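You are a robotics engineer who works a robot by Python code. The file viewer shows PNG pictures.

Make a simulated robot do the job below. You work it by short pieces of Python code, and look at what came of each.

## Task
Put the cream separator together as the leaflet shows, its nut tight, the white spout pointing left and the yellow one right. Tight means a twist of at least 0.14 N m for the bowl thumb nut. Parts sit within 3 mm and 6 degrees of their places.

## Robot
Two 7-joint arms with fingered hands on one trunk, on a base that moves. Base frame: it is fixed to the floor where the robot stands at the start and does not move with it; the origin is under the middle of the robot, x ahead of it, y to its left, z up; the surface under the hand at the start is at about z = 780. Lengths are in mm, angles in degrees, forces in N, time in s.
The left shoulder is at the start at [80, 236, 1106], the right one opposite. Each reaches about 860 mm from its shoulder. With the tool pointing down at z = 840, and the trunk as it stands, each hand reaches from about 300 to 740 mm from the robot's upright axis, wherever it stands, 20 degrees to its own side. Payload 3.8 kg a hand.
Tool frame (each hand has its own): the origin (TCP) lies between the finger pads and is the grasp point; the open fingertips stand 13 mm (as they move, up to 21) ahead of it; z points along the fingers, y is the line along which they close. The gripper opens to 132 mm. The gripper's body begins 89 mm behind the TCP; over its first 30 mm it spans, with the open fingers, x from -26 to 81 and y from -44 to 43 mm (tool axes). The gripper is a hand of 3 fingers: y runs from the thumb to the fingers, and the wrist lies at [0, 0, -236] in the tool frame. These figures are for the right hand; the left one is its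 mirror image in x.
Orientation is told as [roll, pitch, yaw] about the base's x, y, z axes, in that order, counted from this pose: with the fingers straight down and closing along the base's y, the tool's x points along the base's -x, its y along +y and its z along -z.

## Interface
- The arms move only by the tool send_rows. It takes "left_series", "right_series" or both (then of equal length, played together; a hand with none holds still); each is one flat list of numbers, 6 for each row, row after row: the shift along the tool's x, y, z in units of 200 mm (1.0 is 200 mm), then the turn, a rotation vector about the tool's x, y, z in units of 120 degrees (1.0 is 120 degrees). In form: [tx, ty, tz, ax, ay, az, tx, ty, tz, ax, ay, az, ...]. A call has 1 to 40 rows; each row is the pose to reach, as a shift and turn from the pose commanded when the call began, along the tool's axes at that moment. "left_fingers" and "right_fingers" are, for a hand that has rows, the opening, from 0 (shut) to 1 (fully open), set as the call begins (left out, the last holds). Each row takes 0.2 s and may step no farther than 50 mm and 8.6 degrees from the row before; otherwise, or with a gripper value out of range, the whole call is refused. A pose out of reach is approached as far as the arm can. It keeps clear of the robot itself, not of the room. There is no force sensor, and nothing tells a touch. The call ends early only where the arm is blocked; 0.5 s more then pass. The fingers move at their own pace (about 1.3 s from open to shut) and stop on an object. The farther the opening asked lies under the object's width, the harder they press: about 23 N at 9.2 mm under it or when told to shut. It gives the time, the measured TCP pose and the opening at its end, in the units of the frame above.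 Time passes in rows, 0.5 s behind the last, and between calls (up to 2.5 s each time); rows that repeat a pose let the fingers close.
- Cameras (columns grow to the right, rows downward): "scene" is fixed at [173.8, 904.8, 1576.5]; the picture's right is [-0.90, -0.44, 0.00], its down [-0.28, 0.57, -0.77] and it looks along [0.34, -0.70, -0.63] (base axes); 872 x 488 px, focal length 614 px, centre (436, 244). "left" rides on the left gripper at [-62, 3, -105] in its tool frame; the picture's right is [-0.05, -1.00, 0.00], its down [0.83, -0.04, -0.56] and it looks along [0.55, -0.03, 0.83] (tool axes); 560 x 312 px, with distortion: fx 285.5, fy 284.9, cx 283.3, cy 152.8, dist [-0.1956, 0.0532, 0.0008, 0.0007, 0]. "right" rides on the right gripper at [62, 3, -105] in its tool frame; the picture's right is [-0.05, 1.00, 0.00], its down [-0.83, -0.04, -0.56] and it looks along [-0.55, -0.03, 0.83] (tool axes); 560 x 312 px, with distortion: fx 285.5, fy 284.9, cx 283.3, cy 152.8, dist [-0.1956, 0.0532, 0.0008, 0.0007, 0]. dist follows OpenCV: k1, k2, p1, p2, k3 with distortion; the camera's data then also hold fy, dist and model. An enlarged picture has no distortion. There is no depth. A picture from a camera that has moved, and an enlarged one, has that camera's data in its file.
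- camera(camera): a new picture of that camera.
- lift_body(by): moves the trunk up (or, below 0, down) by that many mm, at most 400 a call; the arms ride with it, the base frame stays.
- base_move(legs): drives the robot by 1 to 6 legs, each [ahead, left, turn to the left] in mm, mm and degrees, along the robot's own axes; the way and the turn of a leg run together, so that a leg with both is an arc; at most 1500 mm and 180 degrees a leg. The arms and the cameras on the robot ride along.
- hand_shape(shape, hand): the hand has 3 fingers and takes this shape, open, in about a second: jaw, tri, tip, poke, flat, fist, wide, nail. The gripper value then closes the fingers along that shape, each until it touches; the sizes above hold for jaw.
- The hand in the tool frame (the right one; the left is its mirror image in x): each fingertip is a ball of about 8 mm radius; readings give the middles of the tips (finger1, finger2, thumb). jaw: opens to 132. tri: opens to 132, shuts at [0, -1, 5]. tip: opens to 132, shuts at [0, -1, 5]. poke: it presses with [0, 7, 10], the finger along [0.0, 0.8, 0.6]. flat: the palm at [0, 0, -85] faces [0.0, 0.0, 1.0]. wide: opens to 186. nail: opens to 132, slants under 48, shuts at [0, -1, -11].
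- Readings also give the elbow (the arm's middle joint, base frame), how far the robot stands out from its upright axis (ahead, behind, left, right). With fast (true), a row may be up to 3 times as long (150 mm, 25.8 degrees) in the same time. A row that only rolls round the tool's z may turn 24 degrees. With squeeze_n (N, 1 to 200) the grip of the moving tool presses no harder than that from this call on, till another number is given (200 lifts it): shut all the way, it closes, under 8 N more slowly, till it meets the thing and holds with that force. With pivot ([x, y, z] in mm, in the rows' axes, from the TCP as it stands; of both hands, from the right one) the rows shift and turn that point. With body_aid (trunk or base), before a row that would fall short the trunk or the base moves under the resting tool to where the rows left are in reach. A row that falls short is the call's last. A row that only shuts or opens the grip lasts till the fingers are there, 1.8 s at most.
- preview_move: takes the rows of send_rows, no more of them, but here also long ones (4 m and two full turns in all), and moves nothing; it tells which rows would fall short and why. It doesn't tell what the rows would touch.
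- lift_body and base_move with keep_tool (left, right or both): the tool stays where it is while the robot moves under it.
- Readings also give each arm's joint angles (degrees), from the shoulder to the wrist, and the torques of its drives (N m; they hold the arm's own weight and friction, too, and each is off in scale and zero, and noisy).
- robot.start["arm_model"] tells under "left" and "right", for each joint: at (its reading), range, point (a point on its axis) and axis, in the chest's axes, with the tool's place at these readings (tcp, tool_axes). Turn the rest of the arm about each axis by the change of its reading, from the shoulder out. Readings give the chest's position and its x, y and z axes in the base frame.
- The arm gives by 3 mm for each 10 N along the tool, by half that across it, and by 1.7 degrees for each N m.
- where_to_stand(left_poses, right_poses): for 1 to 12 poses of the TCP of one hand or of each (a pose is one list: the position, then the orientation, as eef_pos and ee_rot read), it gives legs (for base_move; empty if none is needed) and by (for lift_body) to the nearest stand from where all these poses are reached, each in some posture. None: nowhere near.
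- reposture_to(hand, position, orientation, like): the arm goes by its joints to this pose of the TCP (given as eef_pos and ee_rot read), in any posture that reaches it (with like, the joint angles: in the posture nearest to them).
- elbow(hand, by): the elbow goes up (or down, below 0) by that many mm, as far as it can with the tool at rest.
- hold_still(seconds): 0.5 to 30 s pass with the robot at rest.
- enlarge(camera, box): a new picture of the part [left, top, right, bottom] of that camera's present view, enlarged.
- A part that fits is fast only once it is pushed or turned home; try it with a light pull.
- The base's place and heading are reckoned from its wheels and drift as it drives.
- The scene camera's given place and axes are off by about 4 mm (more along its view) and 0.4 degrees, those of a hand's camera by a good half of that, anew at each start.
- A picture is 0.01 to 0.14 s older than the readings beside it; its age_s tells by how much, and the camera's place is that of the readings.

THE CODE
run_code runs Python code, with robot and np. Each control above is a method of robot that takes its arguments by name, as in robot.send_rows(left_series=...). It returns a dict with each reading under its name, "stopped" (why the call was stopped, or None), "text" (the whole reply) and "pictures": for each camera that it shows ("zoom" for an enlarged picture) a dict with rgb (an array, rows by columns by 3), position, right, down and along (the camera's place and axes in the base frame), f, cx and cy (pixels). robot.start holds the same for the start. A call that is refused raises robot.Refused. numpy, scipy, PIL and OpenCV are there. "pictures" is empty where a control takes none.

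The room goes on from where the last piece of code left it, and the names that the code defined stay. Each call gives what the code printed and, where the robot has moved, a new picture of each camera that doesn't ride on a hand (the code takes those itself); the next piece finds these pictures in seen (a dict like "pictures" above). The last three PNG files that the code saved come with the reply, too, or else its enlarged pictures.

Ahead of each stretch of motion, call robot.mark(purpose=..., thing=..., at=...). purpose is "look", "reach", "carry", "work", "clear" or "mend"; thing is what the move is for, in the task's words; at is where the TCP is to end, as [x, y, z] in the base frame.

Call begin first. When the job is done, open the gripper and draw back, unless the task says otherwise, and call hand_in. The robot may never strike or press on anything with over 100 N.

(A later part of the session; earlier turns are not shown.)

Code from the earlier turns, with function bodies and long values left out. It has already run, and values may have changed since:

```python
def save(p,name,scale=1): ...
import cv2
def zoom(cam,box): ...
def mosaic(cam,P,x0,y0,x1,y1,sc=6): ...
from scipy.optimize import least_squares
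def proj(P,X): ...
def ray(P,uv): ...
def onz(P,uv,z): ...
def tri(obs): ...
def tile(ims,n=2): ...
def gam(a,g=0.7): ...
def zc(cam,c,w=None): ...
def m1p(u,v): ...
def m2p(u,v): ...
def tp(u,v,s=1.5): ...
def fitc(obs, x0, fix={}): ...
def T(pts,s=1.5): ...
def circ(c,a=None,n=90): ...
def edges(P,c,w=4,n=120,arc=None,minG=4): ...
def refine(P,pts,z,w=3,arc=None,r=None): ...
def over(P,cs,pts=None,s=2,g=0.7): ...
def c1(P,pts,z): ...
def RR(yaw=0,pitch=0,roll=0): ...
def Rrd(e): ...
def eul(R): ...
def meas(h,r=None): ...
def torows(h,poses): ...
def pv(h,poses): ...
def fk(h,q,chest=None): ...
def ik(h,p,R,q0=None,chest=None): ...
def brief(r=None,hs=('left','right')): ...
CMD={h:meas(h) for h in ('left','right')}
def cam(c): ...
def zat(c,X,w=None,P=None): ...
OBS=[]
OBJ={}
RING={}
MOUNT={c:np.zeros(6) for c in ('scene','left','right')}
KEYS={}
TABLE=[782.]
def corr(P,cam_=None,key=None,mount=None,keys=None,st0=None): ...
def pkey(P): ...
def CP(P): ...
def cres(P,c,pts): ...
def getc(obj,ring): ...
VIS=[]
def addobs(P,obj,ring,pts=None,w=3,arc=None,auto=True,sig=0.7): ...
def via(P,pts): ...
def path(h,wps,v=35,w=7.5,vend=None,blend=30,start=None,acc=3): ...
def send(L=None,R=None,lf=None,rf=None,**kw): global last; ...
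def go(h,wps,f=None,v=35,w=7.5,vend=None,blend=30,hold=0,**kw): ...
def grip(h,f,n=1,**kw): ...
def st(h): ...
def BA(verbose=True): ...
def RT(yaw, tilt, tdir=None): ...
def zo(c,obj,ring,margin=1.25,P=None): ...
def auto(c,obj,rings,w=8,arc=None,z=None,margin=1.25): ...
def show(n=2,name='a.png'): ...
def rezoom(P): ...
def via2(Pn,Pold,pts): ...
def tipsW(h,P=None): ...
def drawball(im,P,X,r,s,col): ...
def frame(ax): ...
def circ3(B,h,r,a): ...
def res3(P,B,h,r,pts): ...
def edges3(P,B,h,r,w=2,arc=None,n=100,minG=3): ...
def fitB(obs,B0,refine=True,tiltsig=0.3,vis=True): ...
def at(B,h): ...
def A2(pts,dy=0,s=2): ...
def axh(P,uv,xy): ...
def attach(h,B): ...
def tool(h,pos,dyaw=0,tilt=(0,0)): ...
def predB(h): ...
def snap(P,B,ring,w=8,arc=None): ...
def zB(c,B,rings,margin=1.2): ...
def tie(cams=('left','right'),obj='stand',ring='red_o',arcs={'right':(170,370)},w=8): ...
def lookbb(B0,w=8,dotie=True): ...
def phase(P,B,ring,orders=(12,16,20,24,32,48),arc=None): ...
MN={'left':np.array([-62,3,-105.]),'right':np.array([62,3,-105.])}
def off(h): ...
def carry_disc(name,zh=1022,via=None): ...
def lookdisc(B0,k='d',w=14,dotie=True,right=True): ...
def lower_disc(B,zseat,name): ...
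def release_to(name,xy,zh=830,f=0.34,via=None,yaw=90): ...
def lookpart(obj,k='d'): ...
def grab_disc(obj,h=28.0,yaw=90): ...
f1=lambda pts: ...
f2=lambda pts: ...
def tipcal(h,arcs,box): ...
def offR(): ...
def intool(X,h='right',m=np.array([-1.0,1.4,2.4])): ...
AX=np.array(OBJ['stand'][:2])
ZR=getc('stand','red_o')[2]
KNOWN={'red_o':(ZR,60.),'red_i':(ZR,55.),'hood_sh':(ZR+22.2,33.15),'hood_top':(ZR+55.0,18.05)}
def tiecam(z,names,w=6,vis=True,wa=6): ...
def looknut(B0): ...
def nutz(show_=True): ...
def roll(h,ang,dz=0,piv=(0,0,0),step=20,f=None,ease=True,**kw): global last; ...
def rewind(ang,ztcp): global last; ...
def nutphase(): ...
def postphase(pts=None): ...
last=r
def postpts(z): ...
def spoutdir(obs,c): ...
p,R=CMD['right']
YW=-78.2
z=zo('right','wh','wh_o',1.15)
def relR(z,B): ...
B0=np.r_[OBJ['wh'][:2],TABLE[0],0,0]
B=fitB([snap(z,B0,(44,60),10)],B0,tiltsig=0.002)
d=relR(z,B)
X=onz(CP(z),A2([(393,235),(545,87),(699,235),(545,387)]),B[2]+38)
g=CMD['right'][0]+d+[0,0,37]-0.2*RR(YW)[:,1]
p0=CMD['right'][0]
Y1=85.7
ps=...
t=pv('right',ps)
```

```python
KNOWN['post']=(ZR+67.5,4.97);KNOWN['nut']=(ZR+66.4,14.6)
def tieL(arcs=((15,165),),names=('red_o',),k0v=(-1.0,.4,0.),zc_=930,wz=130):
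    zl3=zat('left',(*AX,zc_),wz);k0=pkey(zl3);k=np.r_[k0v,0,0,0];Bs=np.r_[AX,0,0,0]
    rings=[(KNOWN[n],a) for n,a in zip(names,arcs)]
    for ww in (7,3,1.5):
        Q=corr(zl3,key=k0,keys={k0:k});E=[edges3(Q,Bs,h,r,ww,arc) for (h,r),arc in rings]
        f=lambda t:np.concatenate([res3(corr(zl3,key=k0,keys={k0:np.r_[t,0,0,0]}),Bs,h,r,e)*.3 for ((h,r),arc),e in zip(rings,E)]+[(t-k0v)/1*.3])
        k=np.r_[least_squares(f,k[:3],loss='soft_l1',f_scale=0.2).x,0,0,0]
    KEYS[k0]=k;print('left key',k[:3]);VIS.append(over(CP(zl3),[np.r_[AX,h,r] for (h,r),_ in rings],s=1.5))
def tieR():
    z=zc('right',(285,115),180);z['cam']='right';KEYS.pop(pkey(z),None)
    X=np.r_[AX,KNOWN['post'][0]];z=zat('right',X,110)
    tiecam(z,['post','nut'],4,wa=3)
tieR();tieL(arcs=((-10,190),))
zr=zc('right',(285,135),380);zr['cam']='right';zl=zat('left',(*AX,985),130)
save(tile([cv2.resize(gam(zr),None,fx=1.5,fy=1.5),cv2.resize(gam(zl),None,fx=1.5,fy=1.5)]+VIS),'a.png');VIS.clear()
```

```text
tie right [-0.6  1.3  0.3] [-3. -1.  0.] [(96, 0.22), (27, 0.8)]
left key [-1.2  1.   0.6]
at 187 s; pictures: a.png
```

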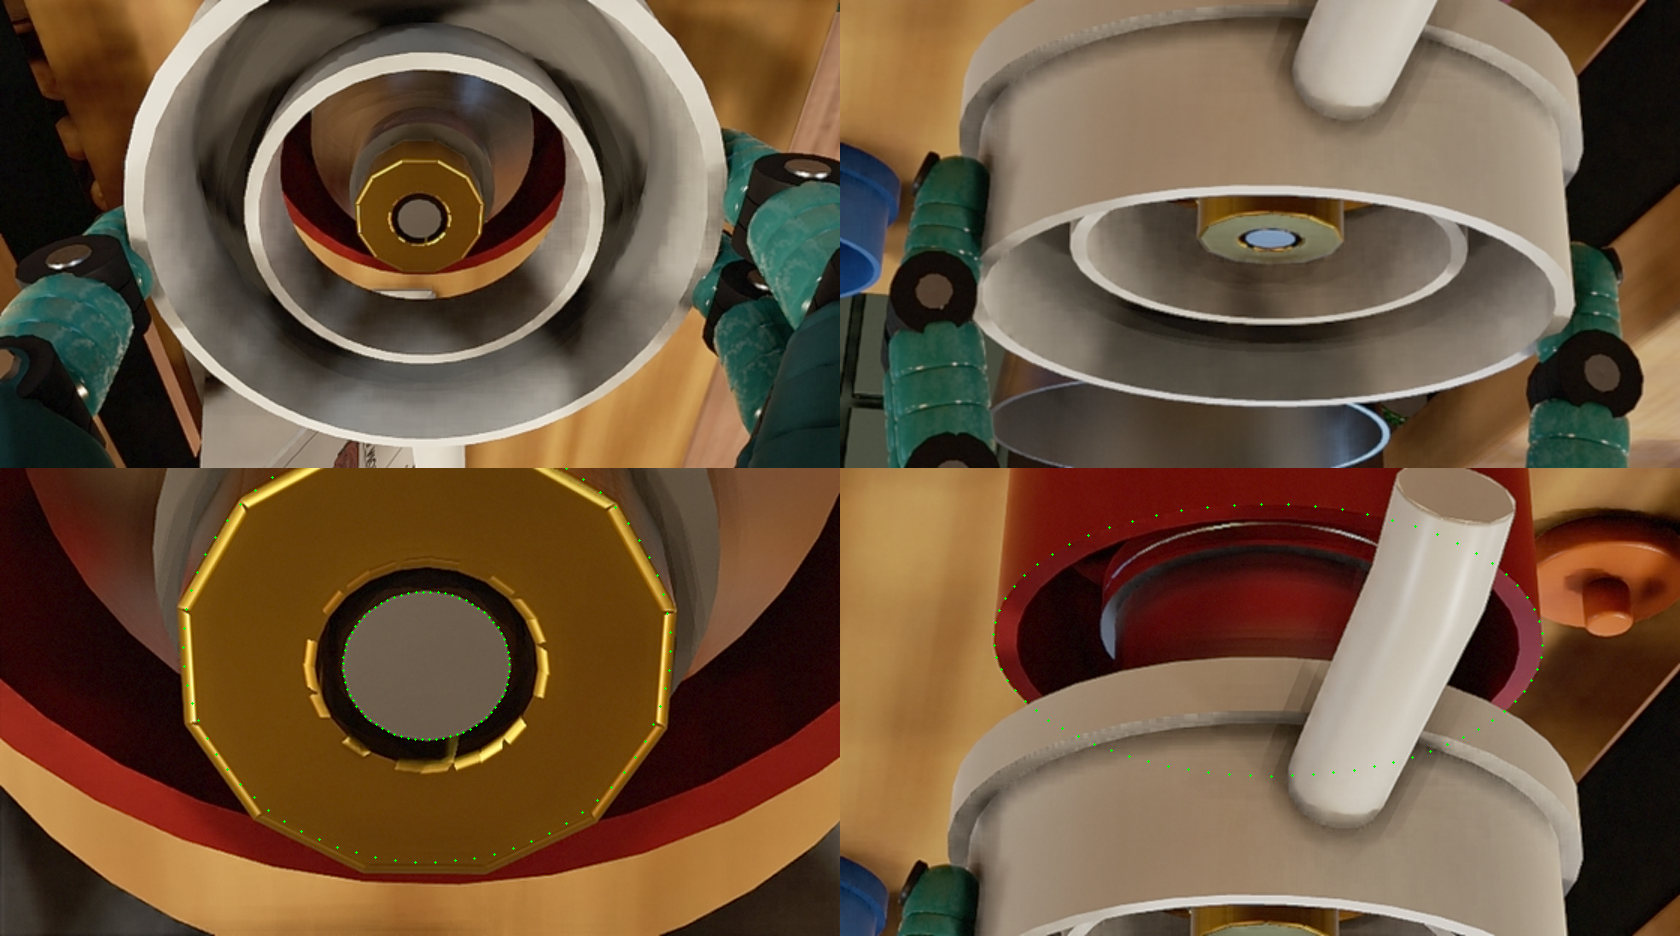

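```python
KNOWN['nut']=(ZR+66.6,14.85)
B0=np.r_[AX,958,0,0]
B=fitB([(zr,(44,60),T([(124,200),(160,70),(200,350),(430,446),(650,355),(726,190),(680,50)])),
        (zl,(44,60),T([(977,300),(1060,215),(1270,186),(1480,222),(1574,305),(1480,375),(1270,406),(1060,372)]))],B0)
print(at(B,44));print(phase(zr,B,(44,60),(40,)));show()
```

```text
B [599.8  62.9 958.6] tilt deg [-0.2  2.3] res [(50, 0.31), (90, 0.18)]
[ 599.6   64.7 1002.6]
{40: (0.056, -4.0)}
at 187 s; pictures: a.png
```

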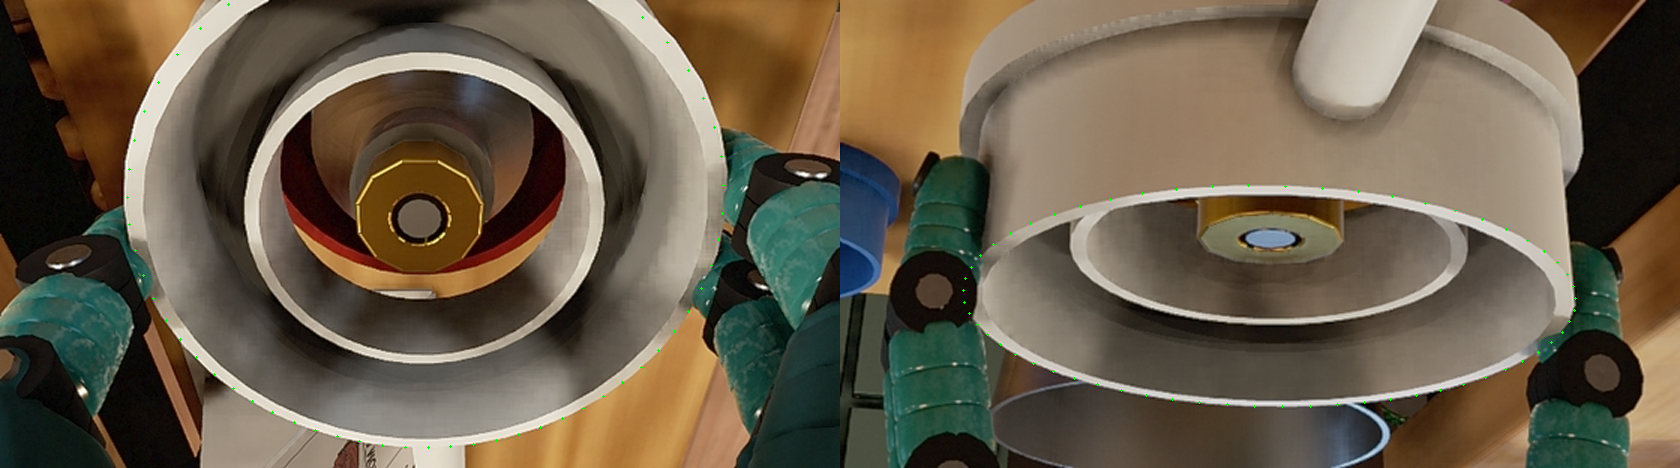

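```python
def ringpar(P,B,h0,r0,pts=None,fixh=False):
    Pc=CP(P);x=np.array([h0,r0],float)
    def sol(E,x):
        return least_squares(lambda x:np.r_[res3(Pc,B,x[0],x[1],E),(x[0]-h0)*(30 if fixh else 0.01)],x,loss='soft_l1',f_scale=0.3).x
    if pts is not None: x=sol(np.array(pts,float),x)
    for w in (2,1.5): E=edges3(Pc,B,x[0],x[1],w);x=sol(E,x)
    return (float(x[0]),float(x[1]))
Bt=np.array([467.2,-219.,779.4,0,0]);Bt=fitB([snap(z,Bt,(44,60),2)],Bt,tiltsig=0.002,vis=False)
WI=ringpar(z,Bt,44,57,fixh=True);WTO=ringpar(z,Bt,32,40,A2([(392,235),(545,87),(699,235),(545,387)]));WTI=ringpar(z,Bt,WTO[0],37.5,A2([(405,235),(545,103),(686,235),(545,378)]))
print(WI,WTO,WTI)
ro=[(zr,(44,60),T([(124,200),(150,82),(200,355),(430,446),(650,355),(726,190),(684,50)])),(zr,WTO,T([(245,210),(425,52),(604,205),(425,364)])),(zr,WTI,T([(259,210),(425,70),(590,205),(425,354)]))]
Br=fitB(ro,B);print(at(Br,44))
lo=[(zl,(44,60),T([(1060,215),(1270,186),(1480,222),(1574,305),(1480,375),(1270,406),(1060,372)])),(zl,WTO,T([(1070,240),(1150,302),(1270,326),(1400,305),(1467,245)]),(170,370))]
Bl=fitB(lo,B,vis=False)
B=fitB(ro+lo,Br);show()
```

```text
B [ 467.2 -219.   779.4] tilt deg [0. 0.] res [(86, 0.01)]
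(44.00025678304609, 56.39677956518225) (31.973353954841713, 40.05276066946944) (31.992187308222906, 36.90378053981091)
B [599.7  61.8 959.4] tilt deg [-0.4  2.3] res [(75, 0.16), (99, 0.06), (100, 0.04)]
[ 599.4   63.5 1003.4]
B [599.8  61.9 958.3] tilt deg [-0.2  2.4] res [(91, 0.08), (100, 0.05)]
B [599.8  62.4 958.7] tilt deg [-0.4  1.8] res [(51, 0.54), (100, 0.45), (99, 0.5), (71, 0.54), (100, 0.34)]
at 187 s; pictures: a.png
```

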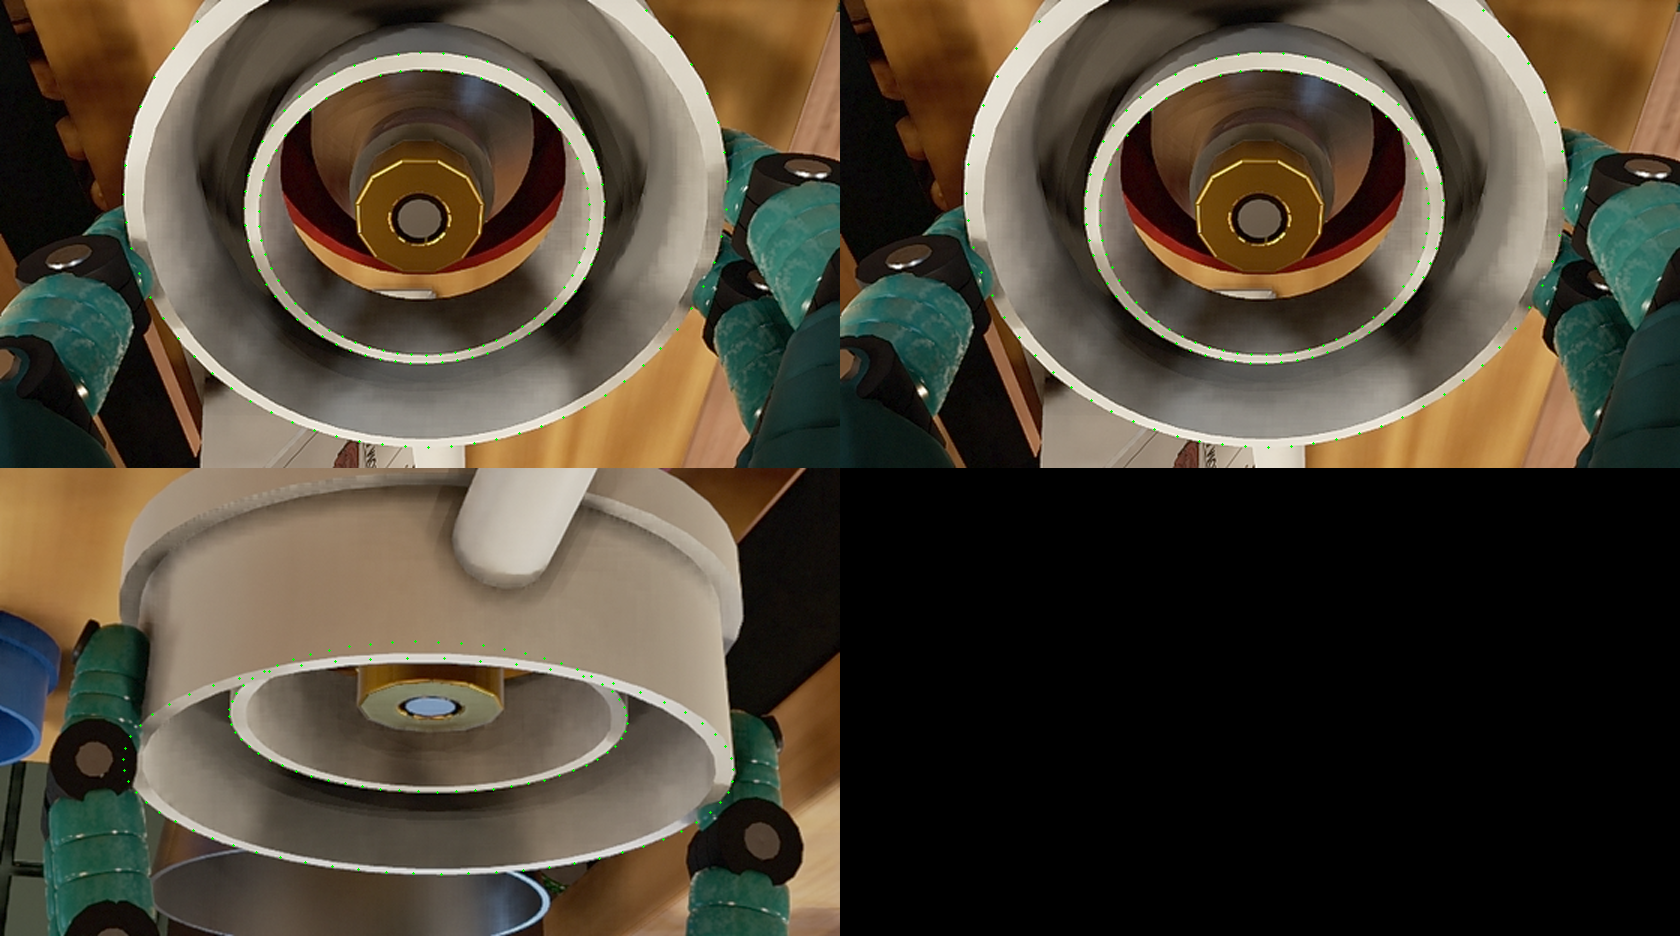

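```python
B=(Br+Bl)/2;attach('right',B)
go('right',[tool('right',[*AX,945]),tool('right',[*AX,922])],v=10,w=2,blend=5,vend=2)
def lookring(B0,rr,rl,w=8,tier=tieR,tiel=lambda:tieL(arcs=((-10,190),))):
    tier();tiel();VIS.clear()
    zr=zc('right',(285,135),380);zr['cam']='right';zl=zB('left',B0,[(44,60),(0,64.5)],1.1)
    Br=fitB([snap(zr,B0,r,w) for r in rr],B0)
    Bl=fitB([snap(zl,Br,r,4,a) for r,a in rl],Br)
    print('pred',B0[:3]);return Br,Bl
RW=[(44,60),WTO,WTI];LW=[((44,60),None),(WTO,(170,370))]
Br,Bl=lookring(predB('right'),RW,LW);show()
```

```text
t 188.9 right [601.5  57.9 957.9] [ 0.3 -2.1 85.7] err [ 0.4 -0.8 -0.2] [-0.2 -0.1  0. ] w 114.1 tips [[11.6, 63.6, 6.5], [-11.7, 64.3, 5.3], [0.0, -65.5, 4.2]]
    q [118.5, 30.3, -70.4, 79.8, 97.0, -94.3, -99.7] tq [18.45, 5.59, 6.87, -0.9, 0.12, 0.19, -0.01] chest [134.3, 0.4, 1103.4]
tie right [-0.7  3.2 -1.3] [3. 1. 0.] [(53, 0.47), (20, 0.53)]
left key [-0.2 -1.   0.1]
B [600.6  60.2 921.3] tilt deg [-0.7  1.2] res [(38, 0.39), (52, 0.31), (51, 0.34)]
B [601.2  60.  921.1] tilt deg [-0.   0.6] res [(61, 0.34), (67, 0.16)]
pred [600.3  61.  922. ]
at 189 s; pictures: scene, a.png
```

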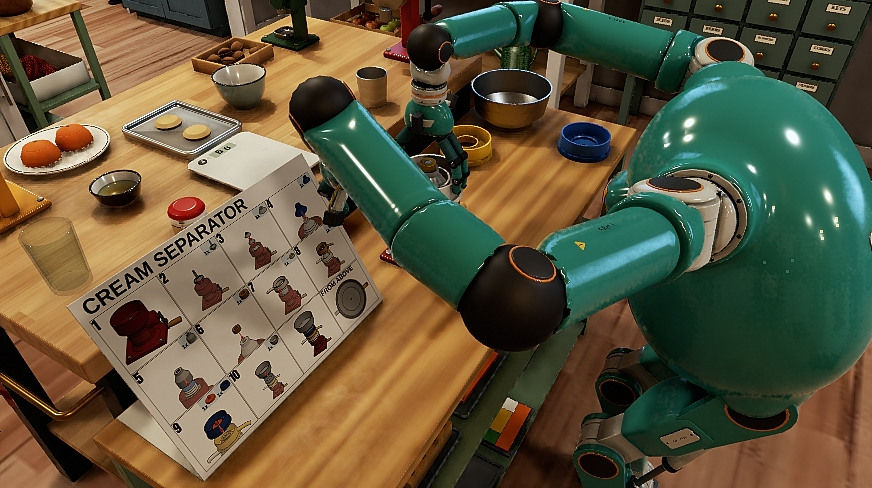

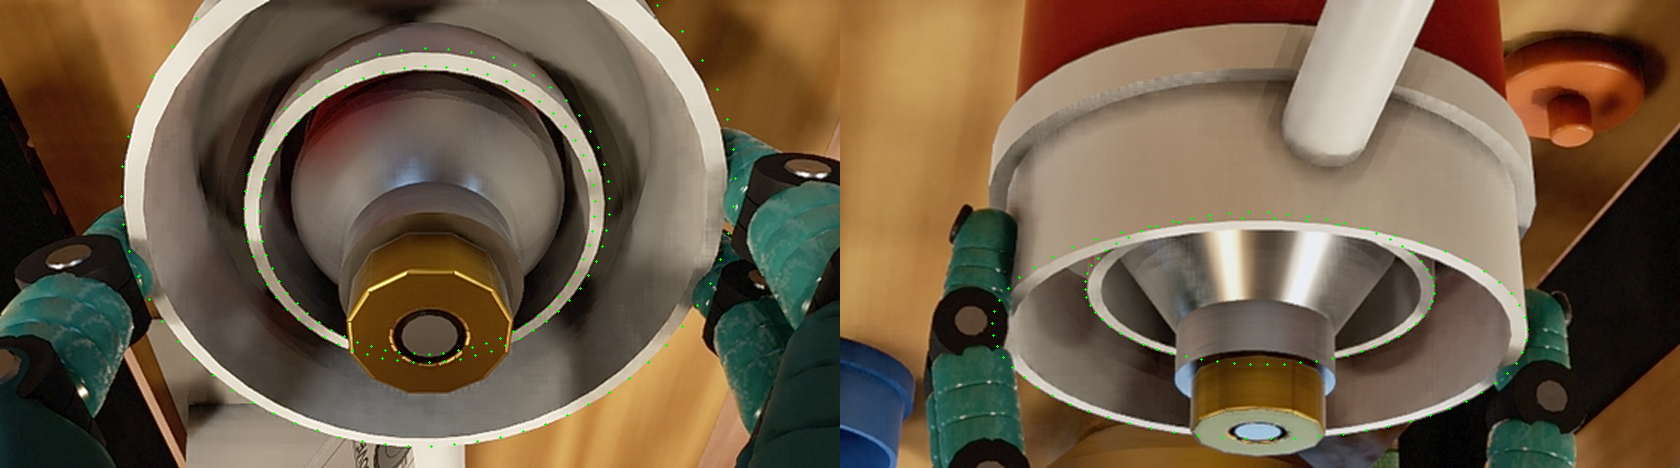

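```python
def tiepts(z,items,k0v=(0,0,0),sig=2.0):
    """items: (ring name, pts in z, arc)"""
    k0=pkey(z);k=np.r_[k0v,0,0,0].astype(float);Bs=np.r_[AX,0,0,0];E=[np.array(p,float) for _,p,_ in items];rings=[(KNOWN[n],a) for n,_,a in items]
    for ww in (None,2,1.5):
        if ww: Q=corr(z,key=k0,keys={k0:k});E=[edges3(Q,Bs,h,r,ww,arc) if arc!='keep' else e for ((h,r),arc),e in zip(rings,E)]
        f=lambda t:np.concatenate([res3(corr(z,key=k0,keys={k0:np.r_[t,0,0,0]}),Bs,h,r,e)*min(1,np.sqrt(12/len(e))) for ((h,r),arc),e in zip(rings,E)]+[(t-k0v)/sig*.3])
        k=np.r_[least_squares(f,k[:3],loss='soft_l1',f_scale=0.3).x,0,0,0]
    KEYS[k0]=k;print('key',z['cam'],k[:3]);VIS.append(over(CP(z),[np.r_[AX,h,r] for (h,r),_ in rings],s=1.5))
zr=zc('right',(285,135),380);zr['cam']='right';KEYS.pop(pkey(zr),None)
zp=zc('right',(290,205),130);zp['cam']='right'
tiepts(zp,[('post',via2(zp,zr,T([(402,337),(429,316),(457,337),(429,357)])),None),('nut',via2(zp,zr,T([(347,338),(400,272),(460,272),(512,338),(450,393),(408,393)])),None)])
Br=fitB(ro,Br);print(at(Br,44));show()
```

```text
key right [-1.   2.  -0.5]
B [599.7  61.8 959.4] tilt deg [-0.4  2.3] res [(75, 0.16), (99, 0.06), (100, 0.04)]
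[ 599.4   63.5 1003.4]
at 189 s; pictures: a.png
```

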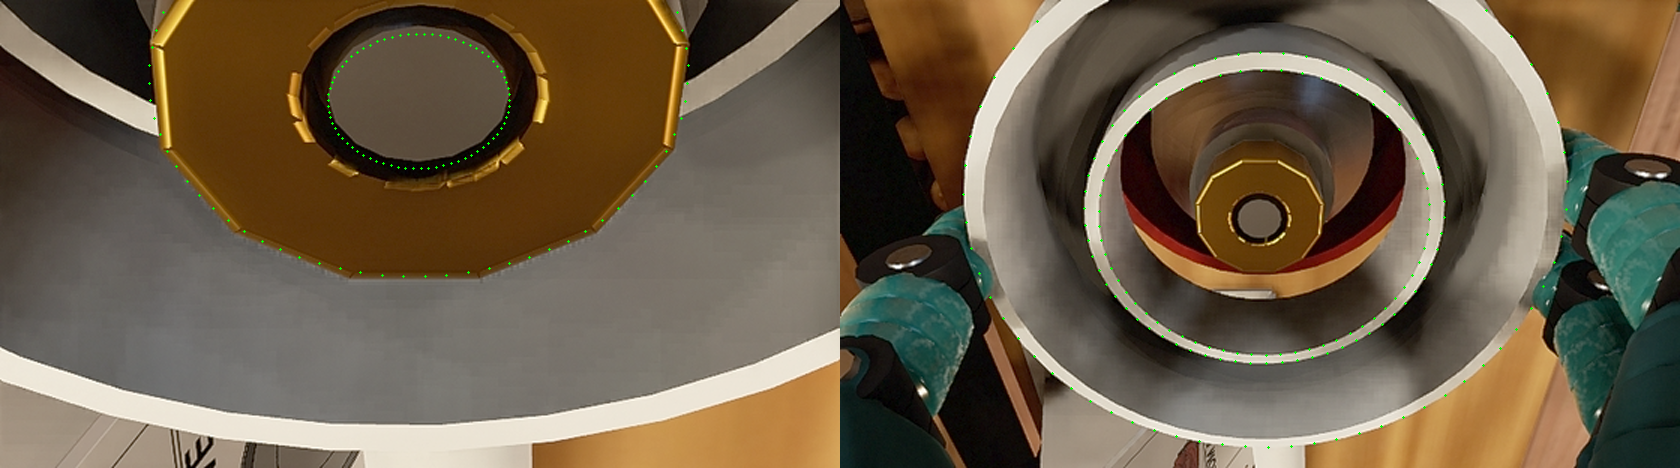

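```python
tiepts(zp,[('post',T([(329,97),(420,30),(510,97),(420,161)]),None)])
RPTS=[T([(124,200),(150,82),(200,355),(430,446),(650,355),(726,190),(684,50)]),T([(245,210),(425,52),(604,205),(300,320)]),T([(259,210),(425,70),(590,205),(310,312)])]
Br=fitB([(zr,r,p) for r,p in zip(RW,RPTS)],predB('right'));print(at(Br,44));show()
```

```text
key right [-1.   1.8  0.4]
B [600.7  60.2 921.5] tilt deg [0.1 0.4] res [(75, 0.13), (87, 0.19), (87, 0.09)]
[600.8  60.5 965.5]
at 189 s; pictures: a.png
```

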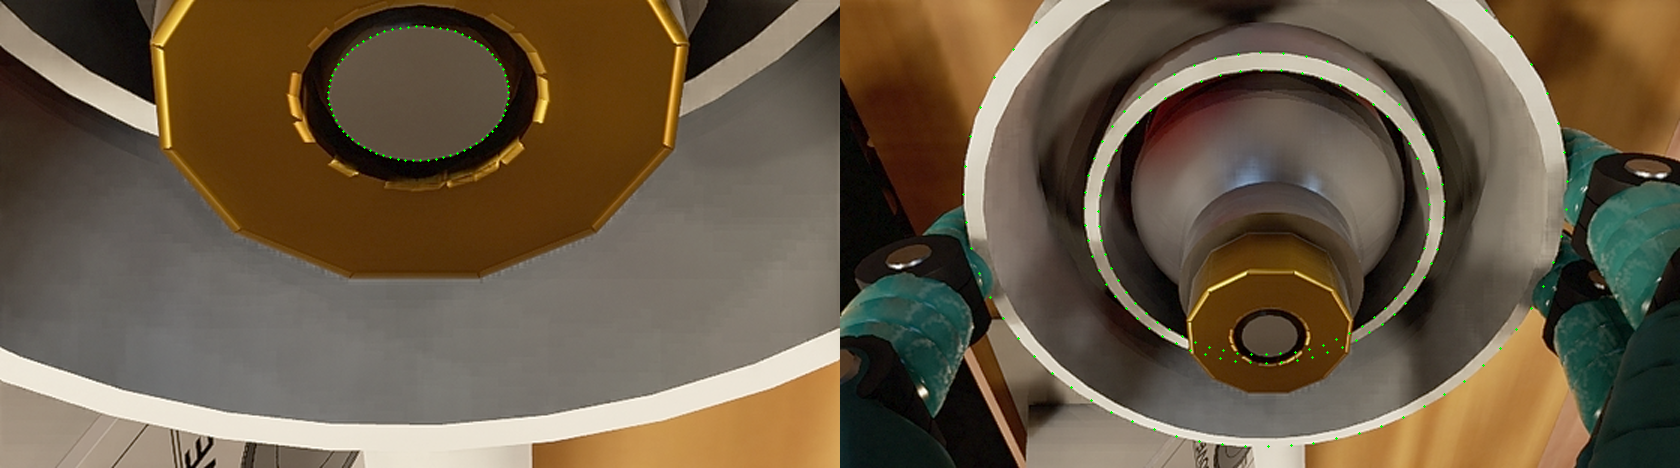

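```python
attach('right',np.r_[600.8,60.2,921.5,0.001,0.005])
send(R=[tool('right',[*AX,zz]) for zz in (921,919.5,918,916,914,912.5)]);st('right')
def ringnow(guess,rr=RW,pts=RPTS):
    zr=zc('right',(285,135),380);zr['cam']='right';KEYS.pop(pkey(zr),None)
    zp=zat('right',np.r_[AX,KNOWN['post'][0]],110)
    ob=snap(zp,np.r_[AX,0,0,0],KNOWN['post'],26)
    tiepts(zp,[('post',ob[2],None)])
    Br=fitB([(zr,r,p) for r,p in zip(rr,pts)],guess);print('top',at(Br,44));return Br
Br=ringnow(predB('right'));zl=zat('left',(*AX,930),140);VIS.append(cv2.resize(gam(zl),None,fx=1.5,fy=1.5));show()
```

```text
t 190.4 right [599.7  59.1 949. ] [ 0.5 -2.5 85.7] err [-0.9 -0.1 -0.1] [-0.1  0.1  0. ] w 114.1 tips [[11.6, 63.6, 6.5], [-11.9, 64.0, 6.3], [0.0, -65.5, 4.2]]
    q [117.6, 30.3, -70.5, 80.1, 96.5, -93.5, -99.7] tq [18.72, 6.3, 6.51, -1.14, 0.06, 0.16, -0.01] chest [134.3, 0.4, 1103.4]
key right [-0.5  0.8 -0.1]
B [599.9  61.5 913.1] tilt deg [0.5 0. ] res [(73, 0.18), (82, 0.22), (82, 0.05)]
top [600.3  61.5 957.1]
at 190 s; pictures: scene, a.png
```

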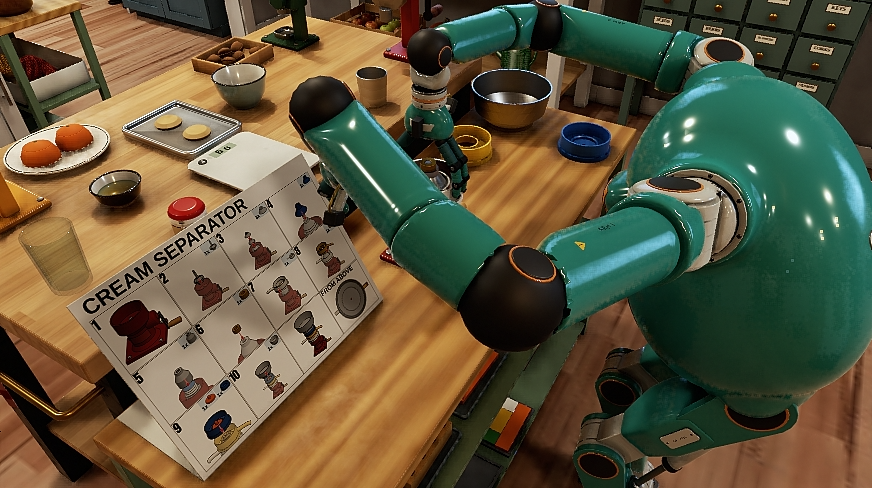

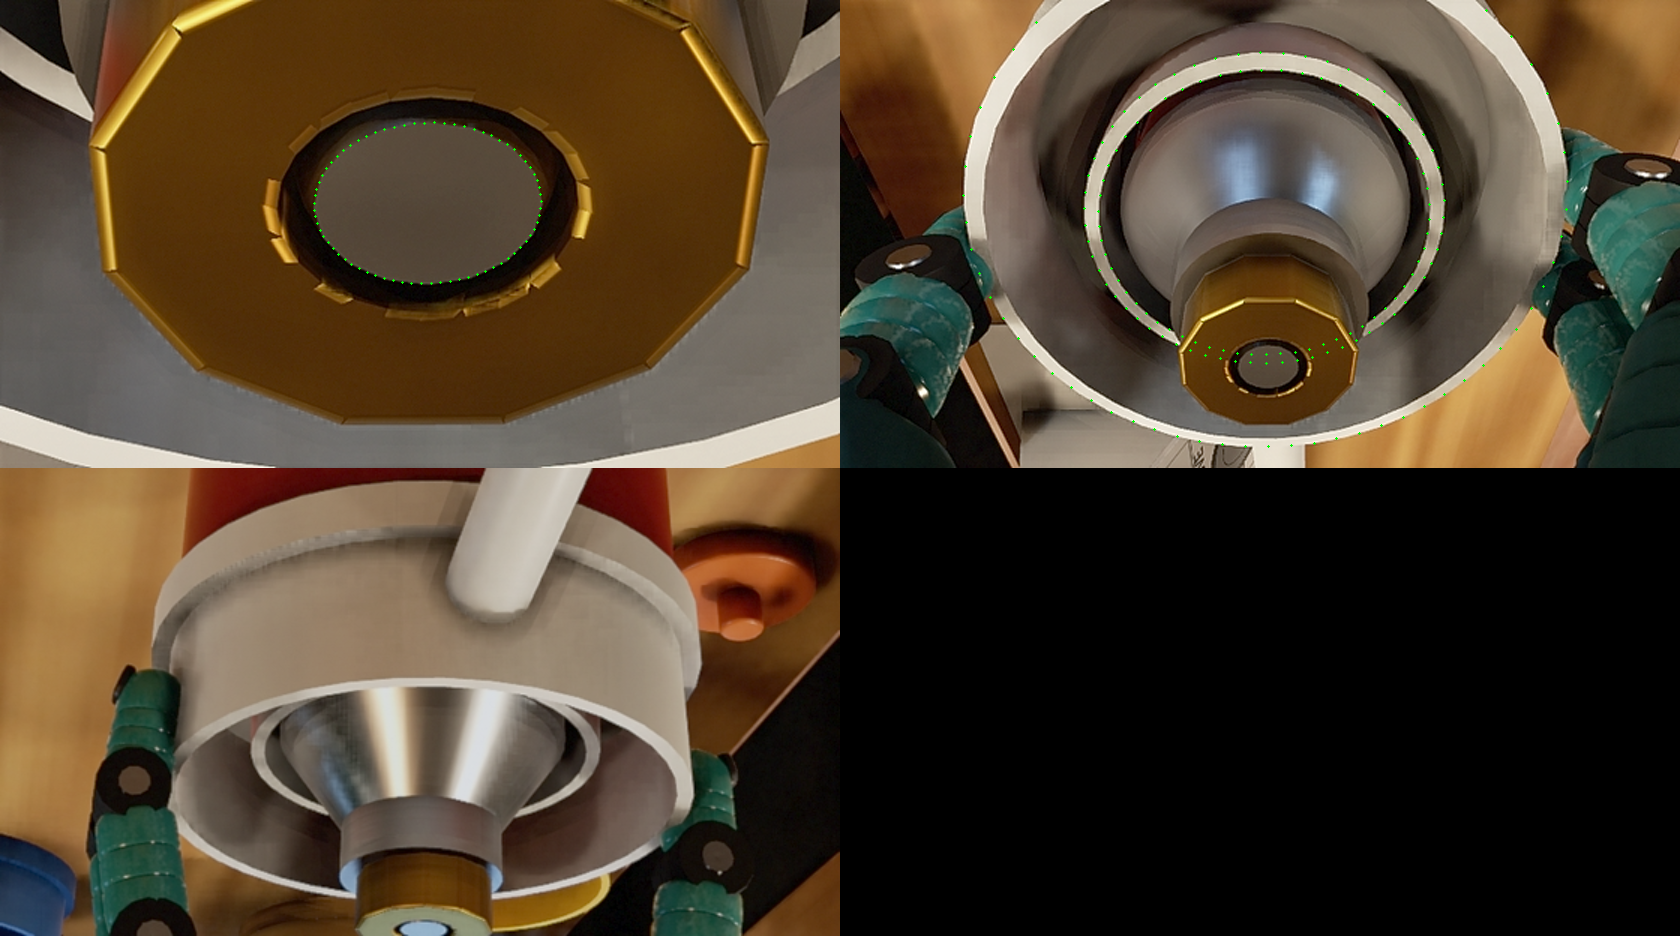

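```python
send(R=[tool('right',[*AX,zz]) for zz in (911,909.5,908.5)]);st('right')
Br=ringnow(predB('right')+[0,0,1,0,0]);print(phase(zc('right',(285,135),380)|{'cam':'right'},Br,(44,60),(40,)));show()
```

```text
t 191.1 right [598.8  60.2 947.6] [ 0.1 -2.5 85.8] err [-1.8  1.   2.5] [-0.1 -0.3  0.1] w 114.0 tips [[11.6, 63.6, 6.5], [-11.9, 64.0, 6.3], [-0.3, -66.5, 4.2]]
    q [117.3, 30.3, -70.6, 80.7, 96.1, -93.2, -99.2] tq [16.0, 5.23, 5.51, -0.59, 0.12, 0.35, -0.01] chest [133.0, -0.3, 1103.0]
key right [0.7 1.  0.1]
B [599.   62.  911.5] tilt deg [-0.  -0.1] res [(74, 0.15), (81, 0.16), (86, 0.17)]
top [599.   61.9 955.5]
{40: (0.08, -3.9)}
at 191 s; pictures: scene, a.png
```

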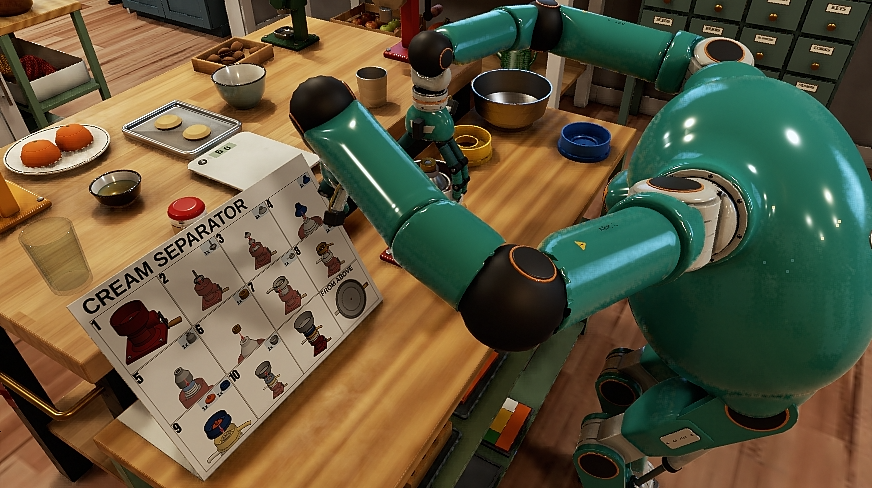

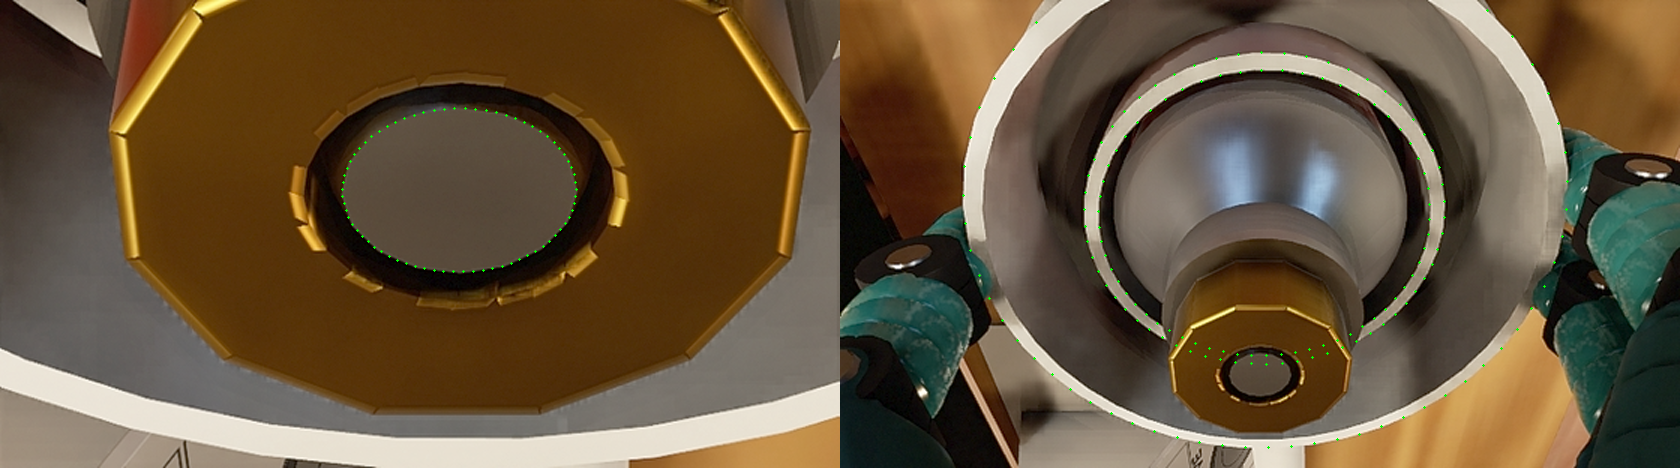

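```python
p,R=CMD['right'];d=np.array(OBJ['ye'][:2]);YY=105.5
robot.mark(purpose='clear',thing='white spout',at=[AX[0],AX[1],1020.])
send(R=[(p+[0.5,-0.4,1.5],R),(p+[1.0,-0.8,2.5],R)])
Br=ringnow(Br);VIS.clear()
p,R=CMD['right'];send(R=[(p,R)],rf=1.0)
robot.mark(purpose='reach',thing='yellow spout',at=[d[0],d[1],816.])
go('right',[((p[0],p[1],1030),RR(88)),((640,-130,1015),RR(98)),((d[0],d[1]+6,930),RR(YY)),((*d,865),RR(YY))],v=36,blend=28,vend=6)
z=zo('right','ye','ye_o',1.15);save(gam(z),'b.png',2)
B0=np.r_[d,TABLE[0],0,0];Bt=fitB([snap(z,B0,(44,60),10)],B0,tiltsig=0.002);print(relR(z,Bt),phase(z,Bt,(44,60),(40,)))
KNOWN['wh_o']=(ZR+36,60)
zl=zat('left',(*AX,945),140);KEYS.pop(pkey(zl),None)
zp=zat('left',(*AX,975));tiepts(zp,[('post',snap(zp,np.r_[AX,0,0,0],KNOWN['post'],10)[2],None),('hood_top',snap(zp,np.r_[AX,0,0,0],KNOWN['hood_top'],10)[2],None)],k0v=(-1,.4,0),sig=1)
B0=np.r_[AX,911,0,0];Bw=fitB([snap(zl,B0,(44,60),6),snap(zl,B0,WTO,6,(170,370))],B0);show()
```

```text
key right [-0.   1.3  0.6]
B [600.3  61.3 912.2] tilt deg [0.4 0.5] res [(73, 0.13), (78, 0.09), (82, 0.17)]
top [600.7  61.7 956.2]
t 197.6 right [ 682.1 -314.5  865. ] [ -0.1   0.3 105.4] err [-1.6 -0.5  0. ] [-0.3 -0.2 -0.1] w 131.5 tips [[12.4, 74.1, 5.8], [-12.3, 74.0, 6.4], [-0.5, -75.3, 4.0]]
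    q [96.1, 69.8, -68.9, 81.7, 91.9, -87.5, -161.4] tq [15.42, 7.32, 6.53, -0.11, 0.11, 0.04, -0.02] chest [133.6, 0.8, 1102.5]
B [ 681.5 -316.4  775.8] tilt deg [0. 0.] res [(55, 0.52)]
[  0.4  -1.7 -90.1] {40: (0.059, -1.6)}
key left [-3.1 13.2  5.4]
B [603.1  56.1 907. ] tilt deg [-0.9 -0.5] res [(43, 0.61), (61, 0.37)]
at 198 s; pictures: scene, b.png, a.png
```

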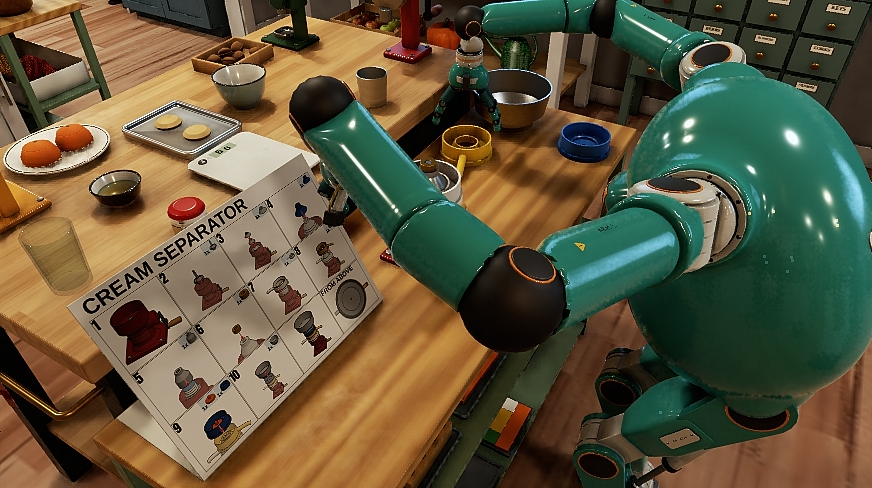

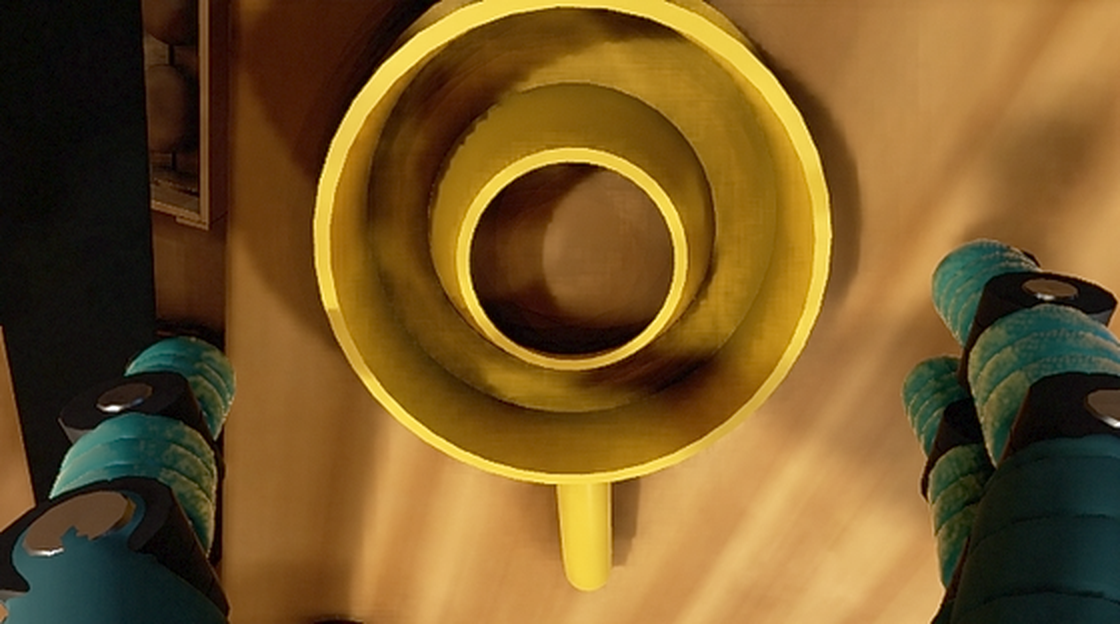

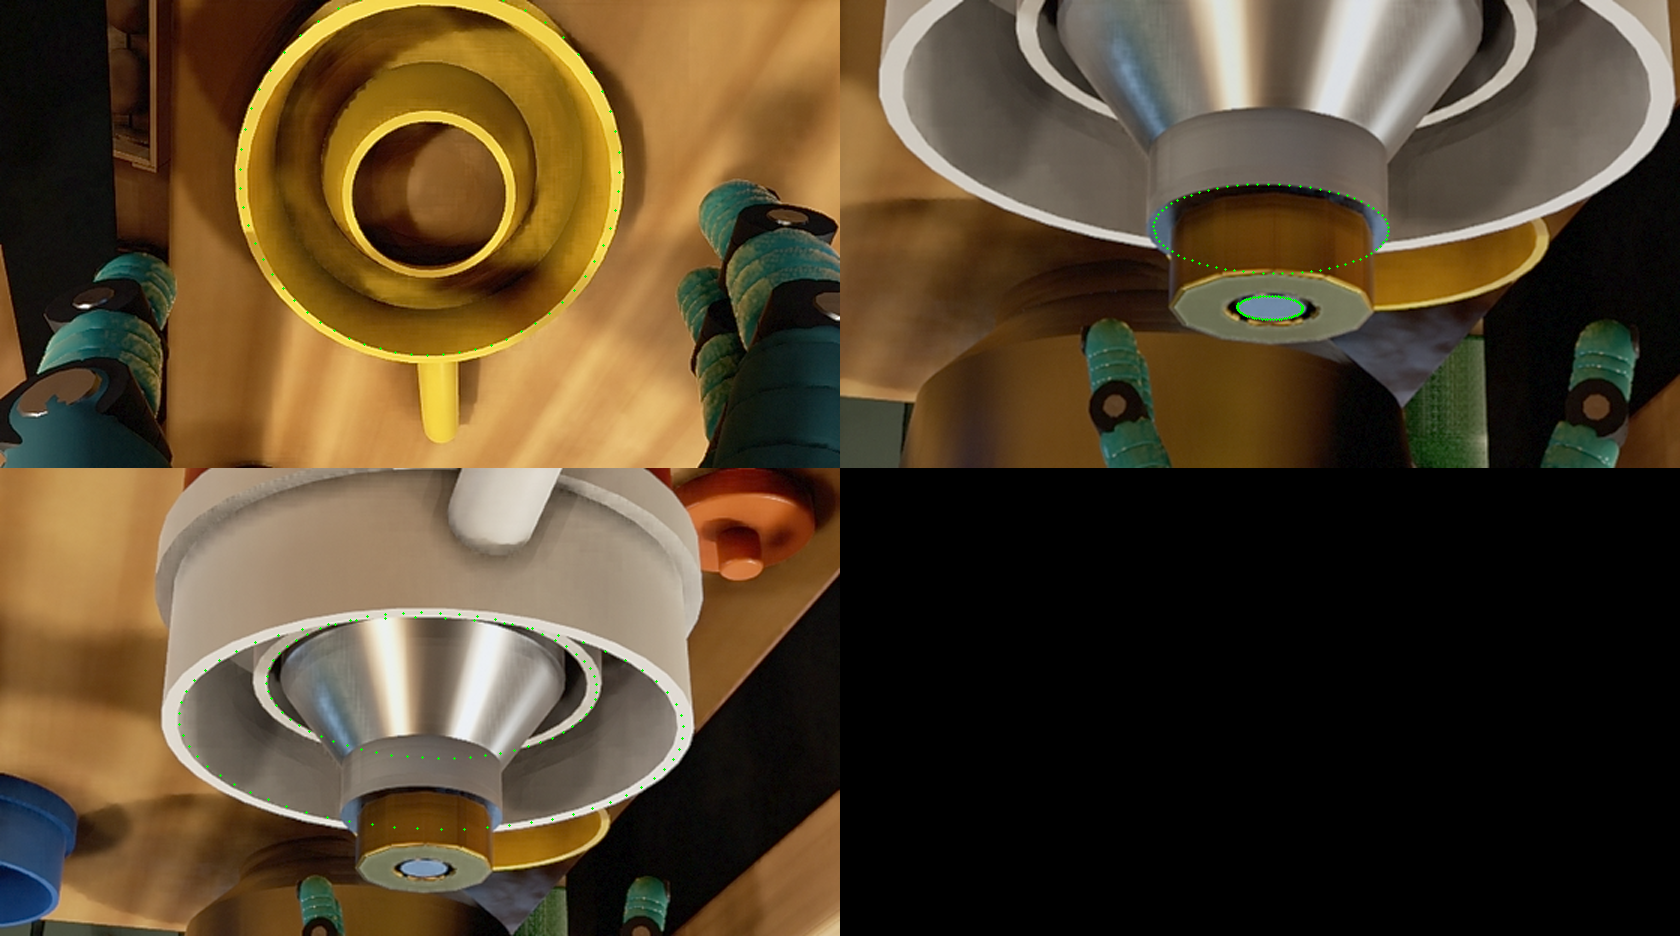

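```python
KEYS.pop(pkey(zl),None)
Bt=fitB([(z,(44,60),A2([(313,235),(350,95),(570,483),(832,235),(790,90),(390,410),(760,405)]))],np.r_[OBJ['ye'][:2],TABLE[0],0,0],tiltsig=0.002);d=relR(z,Bt);print(d,phase(z,Bt,(44,60),(40,)))
YTO=ringpar(z,Bt,32,29,A2([(456,258),(572,147),(688,258),(572,369)]));YTI=ringpar(z,Bt,YTO[0],26,A2([(470,258),(572,162),(675,258),(572,356)]));print(YTO,YTI)
KEYS[pkey(zl)]=np.array([-1,.4,.1,0,0,0])
Bw=fitB([(zl,(44,60),T([(162,720),(240,640),(425,609),(610,640),(694,725),(600,805),(260,802)])),(zl,WTO,T([(253,680),(300,735),(602,680),(560,735)]),(170,370))],np.r_[AX,911,0,0]);show()
```

```text
B [ 681.6 -315.8  780. ] tilt deg [-0.  0.] res [(88, 0.06)]
[  0.5  -1.1 -85.9] {40: (0.064, -2.5)}
(32.182326944187714, 29.019848316048655) (31.97480891207274, 25.87733500715404)
B [600.7  61.6 910.5] tilt deg [ 0.1 -0. ] res [(90, 0.13), (73, 0.13)]
at 198 s; pictures: a.png
```

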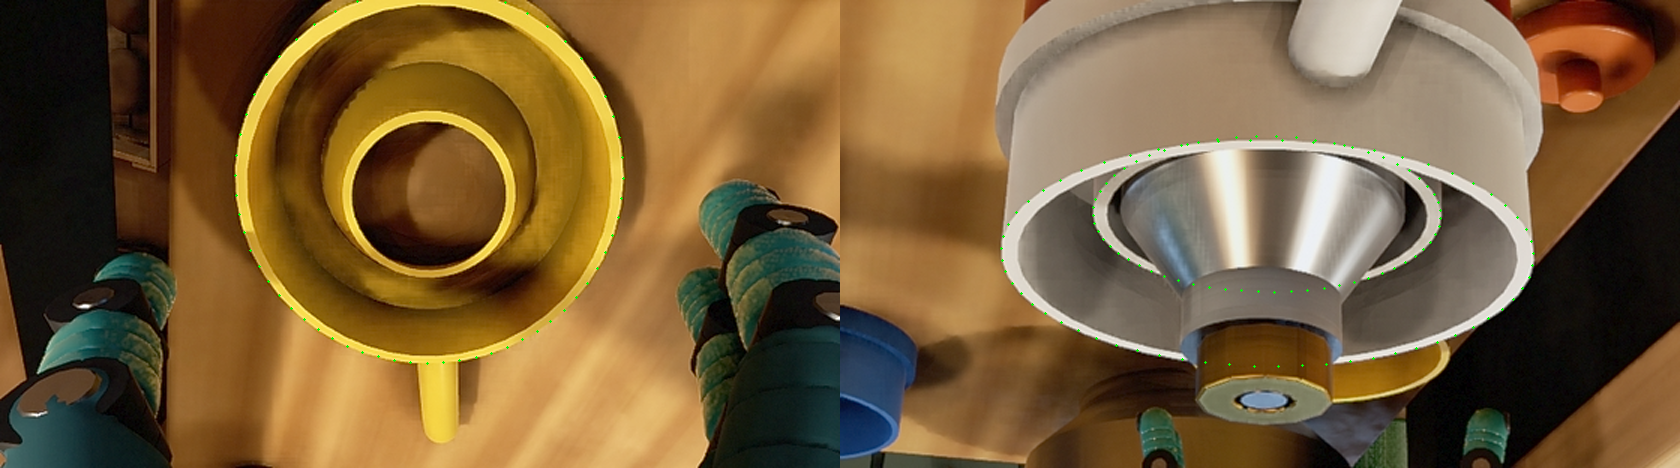

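```python
g=CMD['right'][0]+d+[0,0,37]-0.2*RR(YY)[:,1]
send(R=path('right',[((g[0],g[1],845),RR(YY)),(g,RR(YY))],v=18,blend=8,vend=3));st('right')
grip('right',0.0,squeeze_n=12)
if 108<last['right_gripper_width']<120:
    p0=CMD['right'][0];Y2=-94.3
    ps=path('right',[((p0[0],p0[1],890),RR(YY)),((645,-250,1045),RR(50)),((615,-90,1045),RR(-30)),((AX[0],AX[1],1045),RR(Y2)),((AX[0],AX[1],1000),RR(Y2))],v=32,w=8.2,blend=30,vend=4)
    t=pv('right',ps);print(t,len(ps))
    if t.startswith('every'):
        robot.mark(purpose='carry',thing='yellow spout',at=[AX[0],AX[1],984.])
        send(R=ps);st('right')
        zr=zc('right',(285,135),380);zr['cam']='right';zl=zat('left',(*AX,985),140)
        save(tile([cv2.resize(gam(zr),None,fx=1.5,fy=1.5),cv2.resize(gam(zl),None,fx=1.5,fy=1.5)]),'a.png')
```

```text
t 199.2 right [ 684.5 -315.4  817.1] [ -0.1   0.2 105.4] err [ 0.1 -0.4  1. ] [-0.2 -0.1 -0.1] w 131.5 tips [[12.4, 74.1, 5.8], [-12.3, 74.0, 6.4], [-0.5, -75.3, 4.0]]
    q [93.8, 68.2, -72.1, 80.3, 90.7, -82.0, -162.0] tq [15.14, 7.38, 6.52, -0.97, -0.02, 0.12, -0.03] chest [133.9, -0.2, 1099.9]
t 200.6 right [ 684.7 -315.4  817.2] [ -0.1   0.2 105.4] err [ 0.3 -0.4  1.1] [-0.2 -0.1 -0.1] w 113.9 tips [[12.2, 64.8, 5.4], [-11.7, 64.0, 4.9], [0.6, -65.4, 5.0]]
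    q [93.7, 68.2, -72.0, 80.3, 90.6, -81.9, -161.9] tq [15.88, 7.9, 6.04, -0.63, 0.18, -0.07, -0.01] chest [134.0, -0.1, 1099.9]
right hand would fall short: row 26, 27, 28, 29, 30, 31, 32, 33 (row 26: joint 6, 7 at its end (1 is at the shoulder); short by 7.0 mm and 127.0 degrees; another posture of the arm reaches the last pose; with body_aid the robot looks for a place from which the rows are in reach)
right fingertips at the last pose, as now bent (base frame): [[664.0, 68.0, 995.0], [662.0, 44.0, 995.0], [534.0, 66.0, 995.0]] 33
at 201 s; pictures: scene
```

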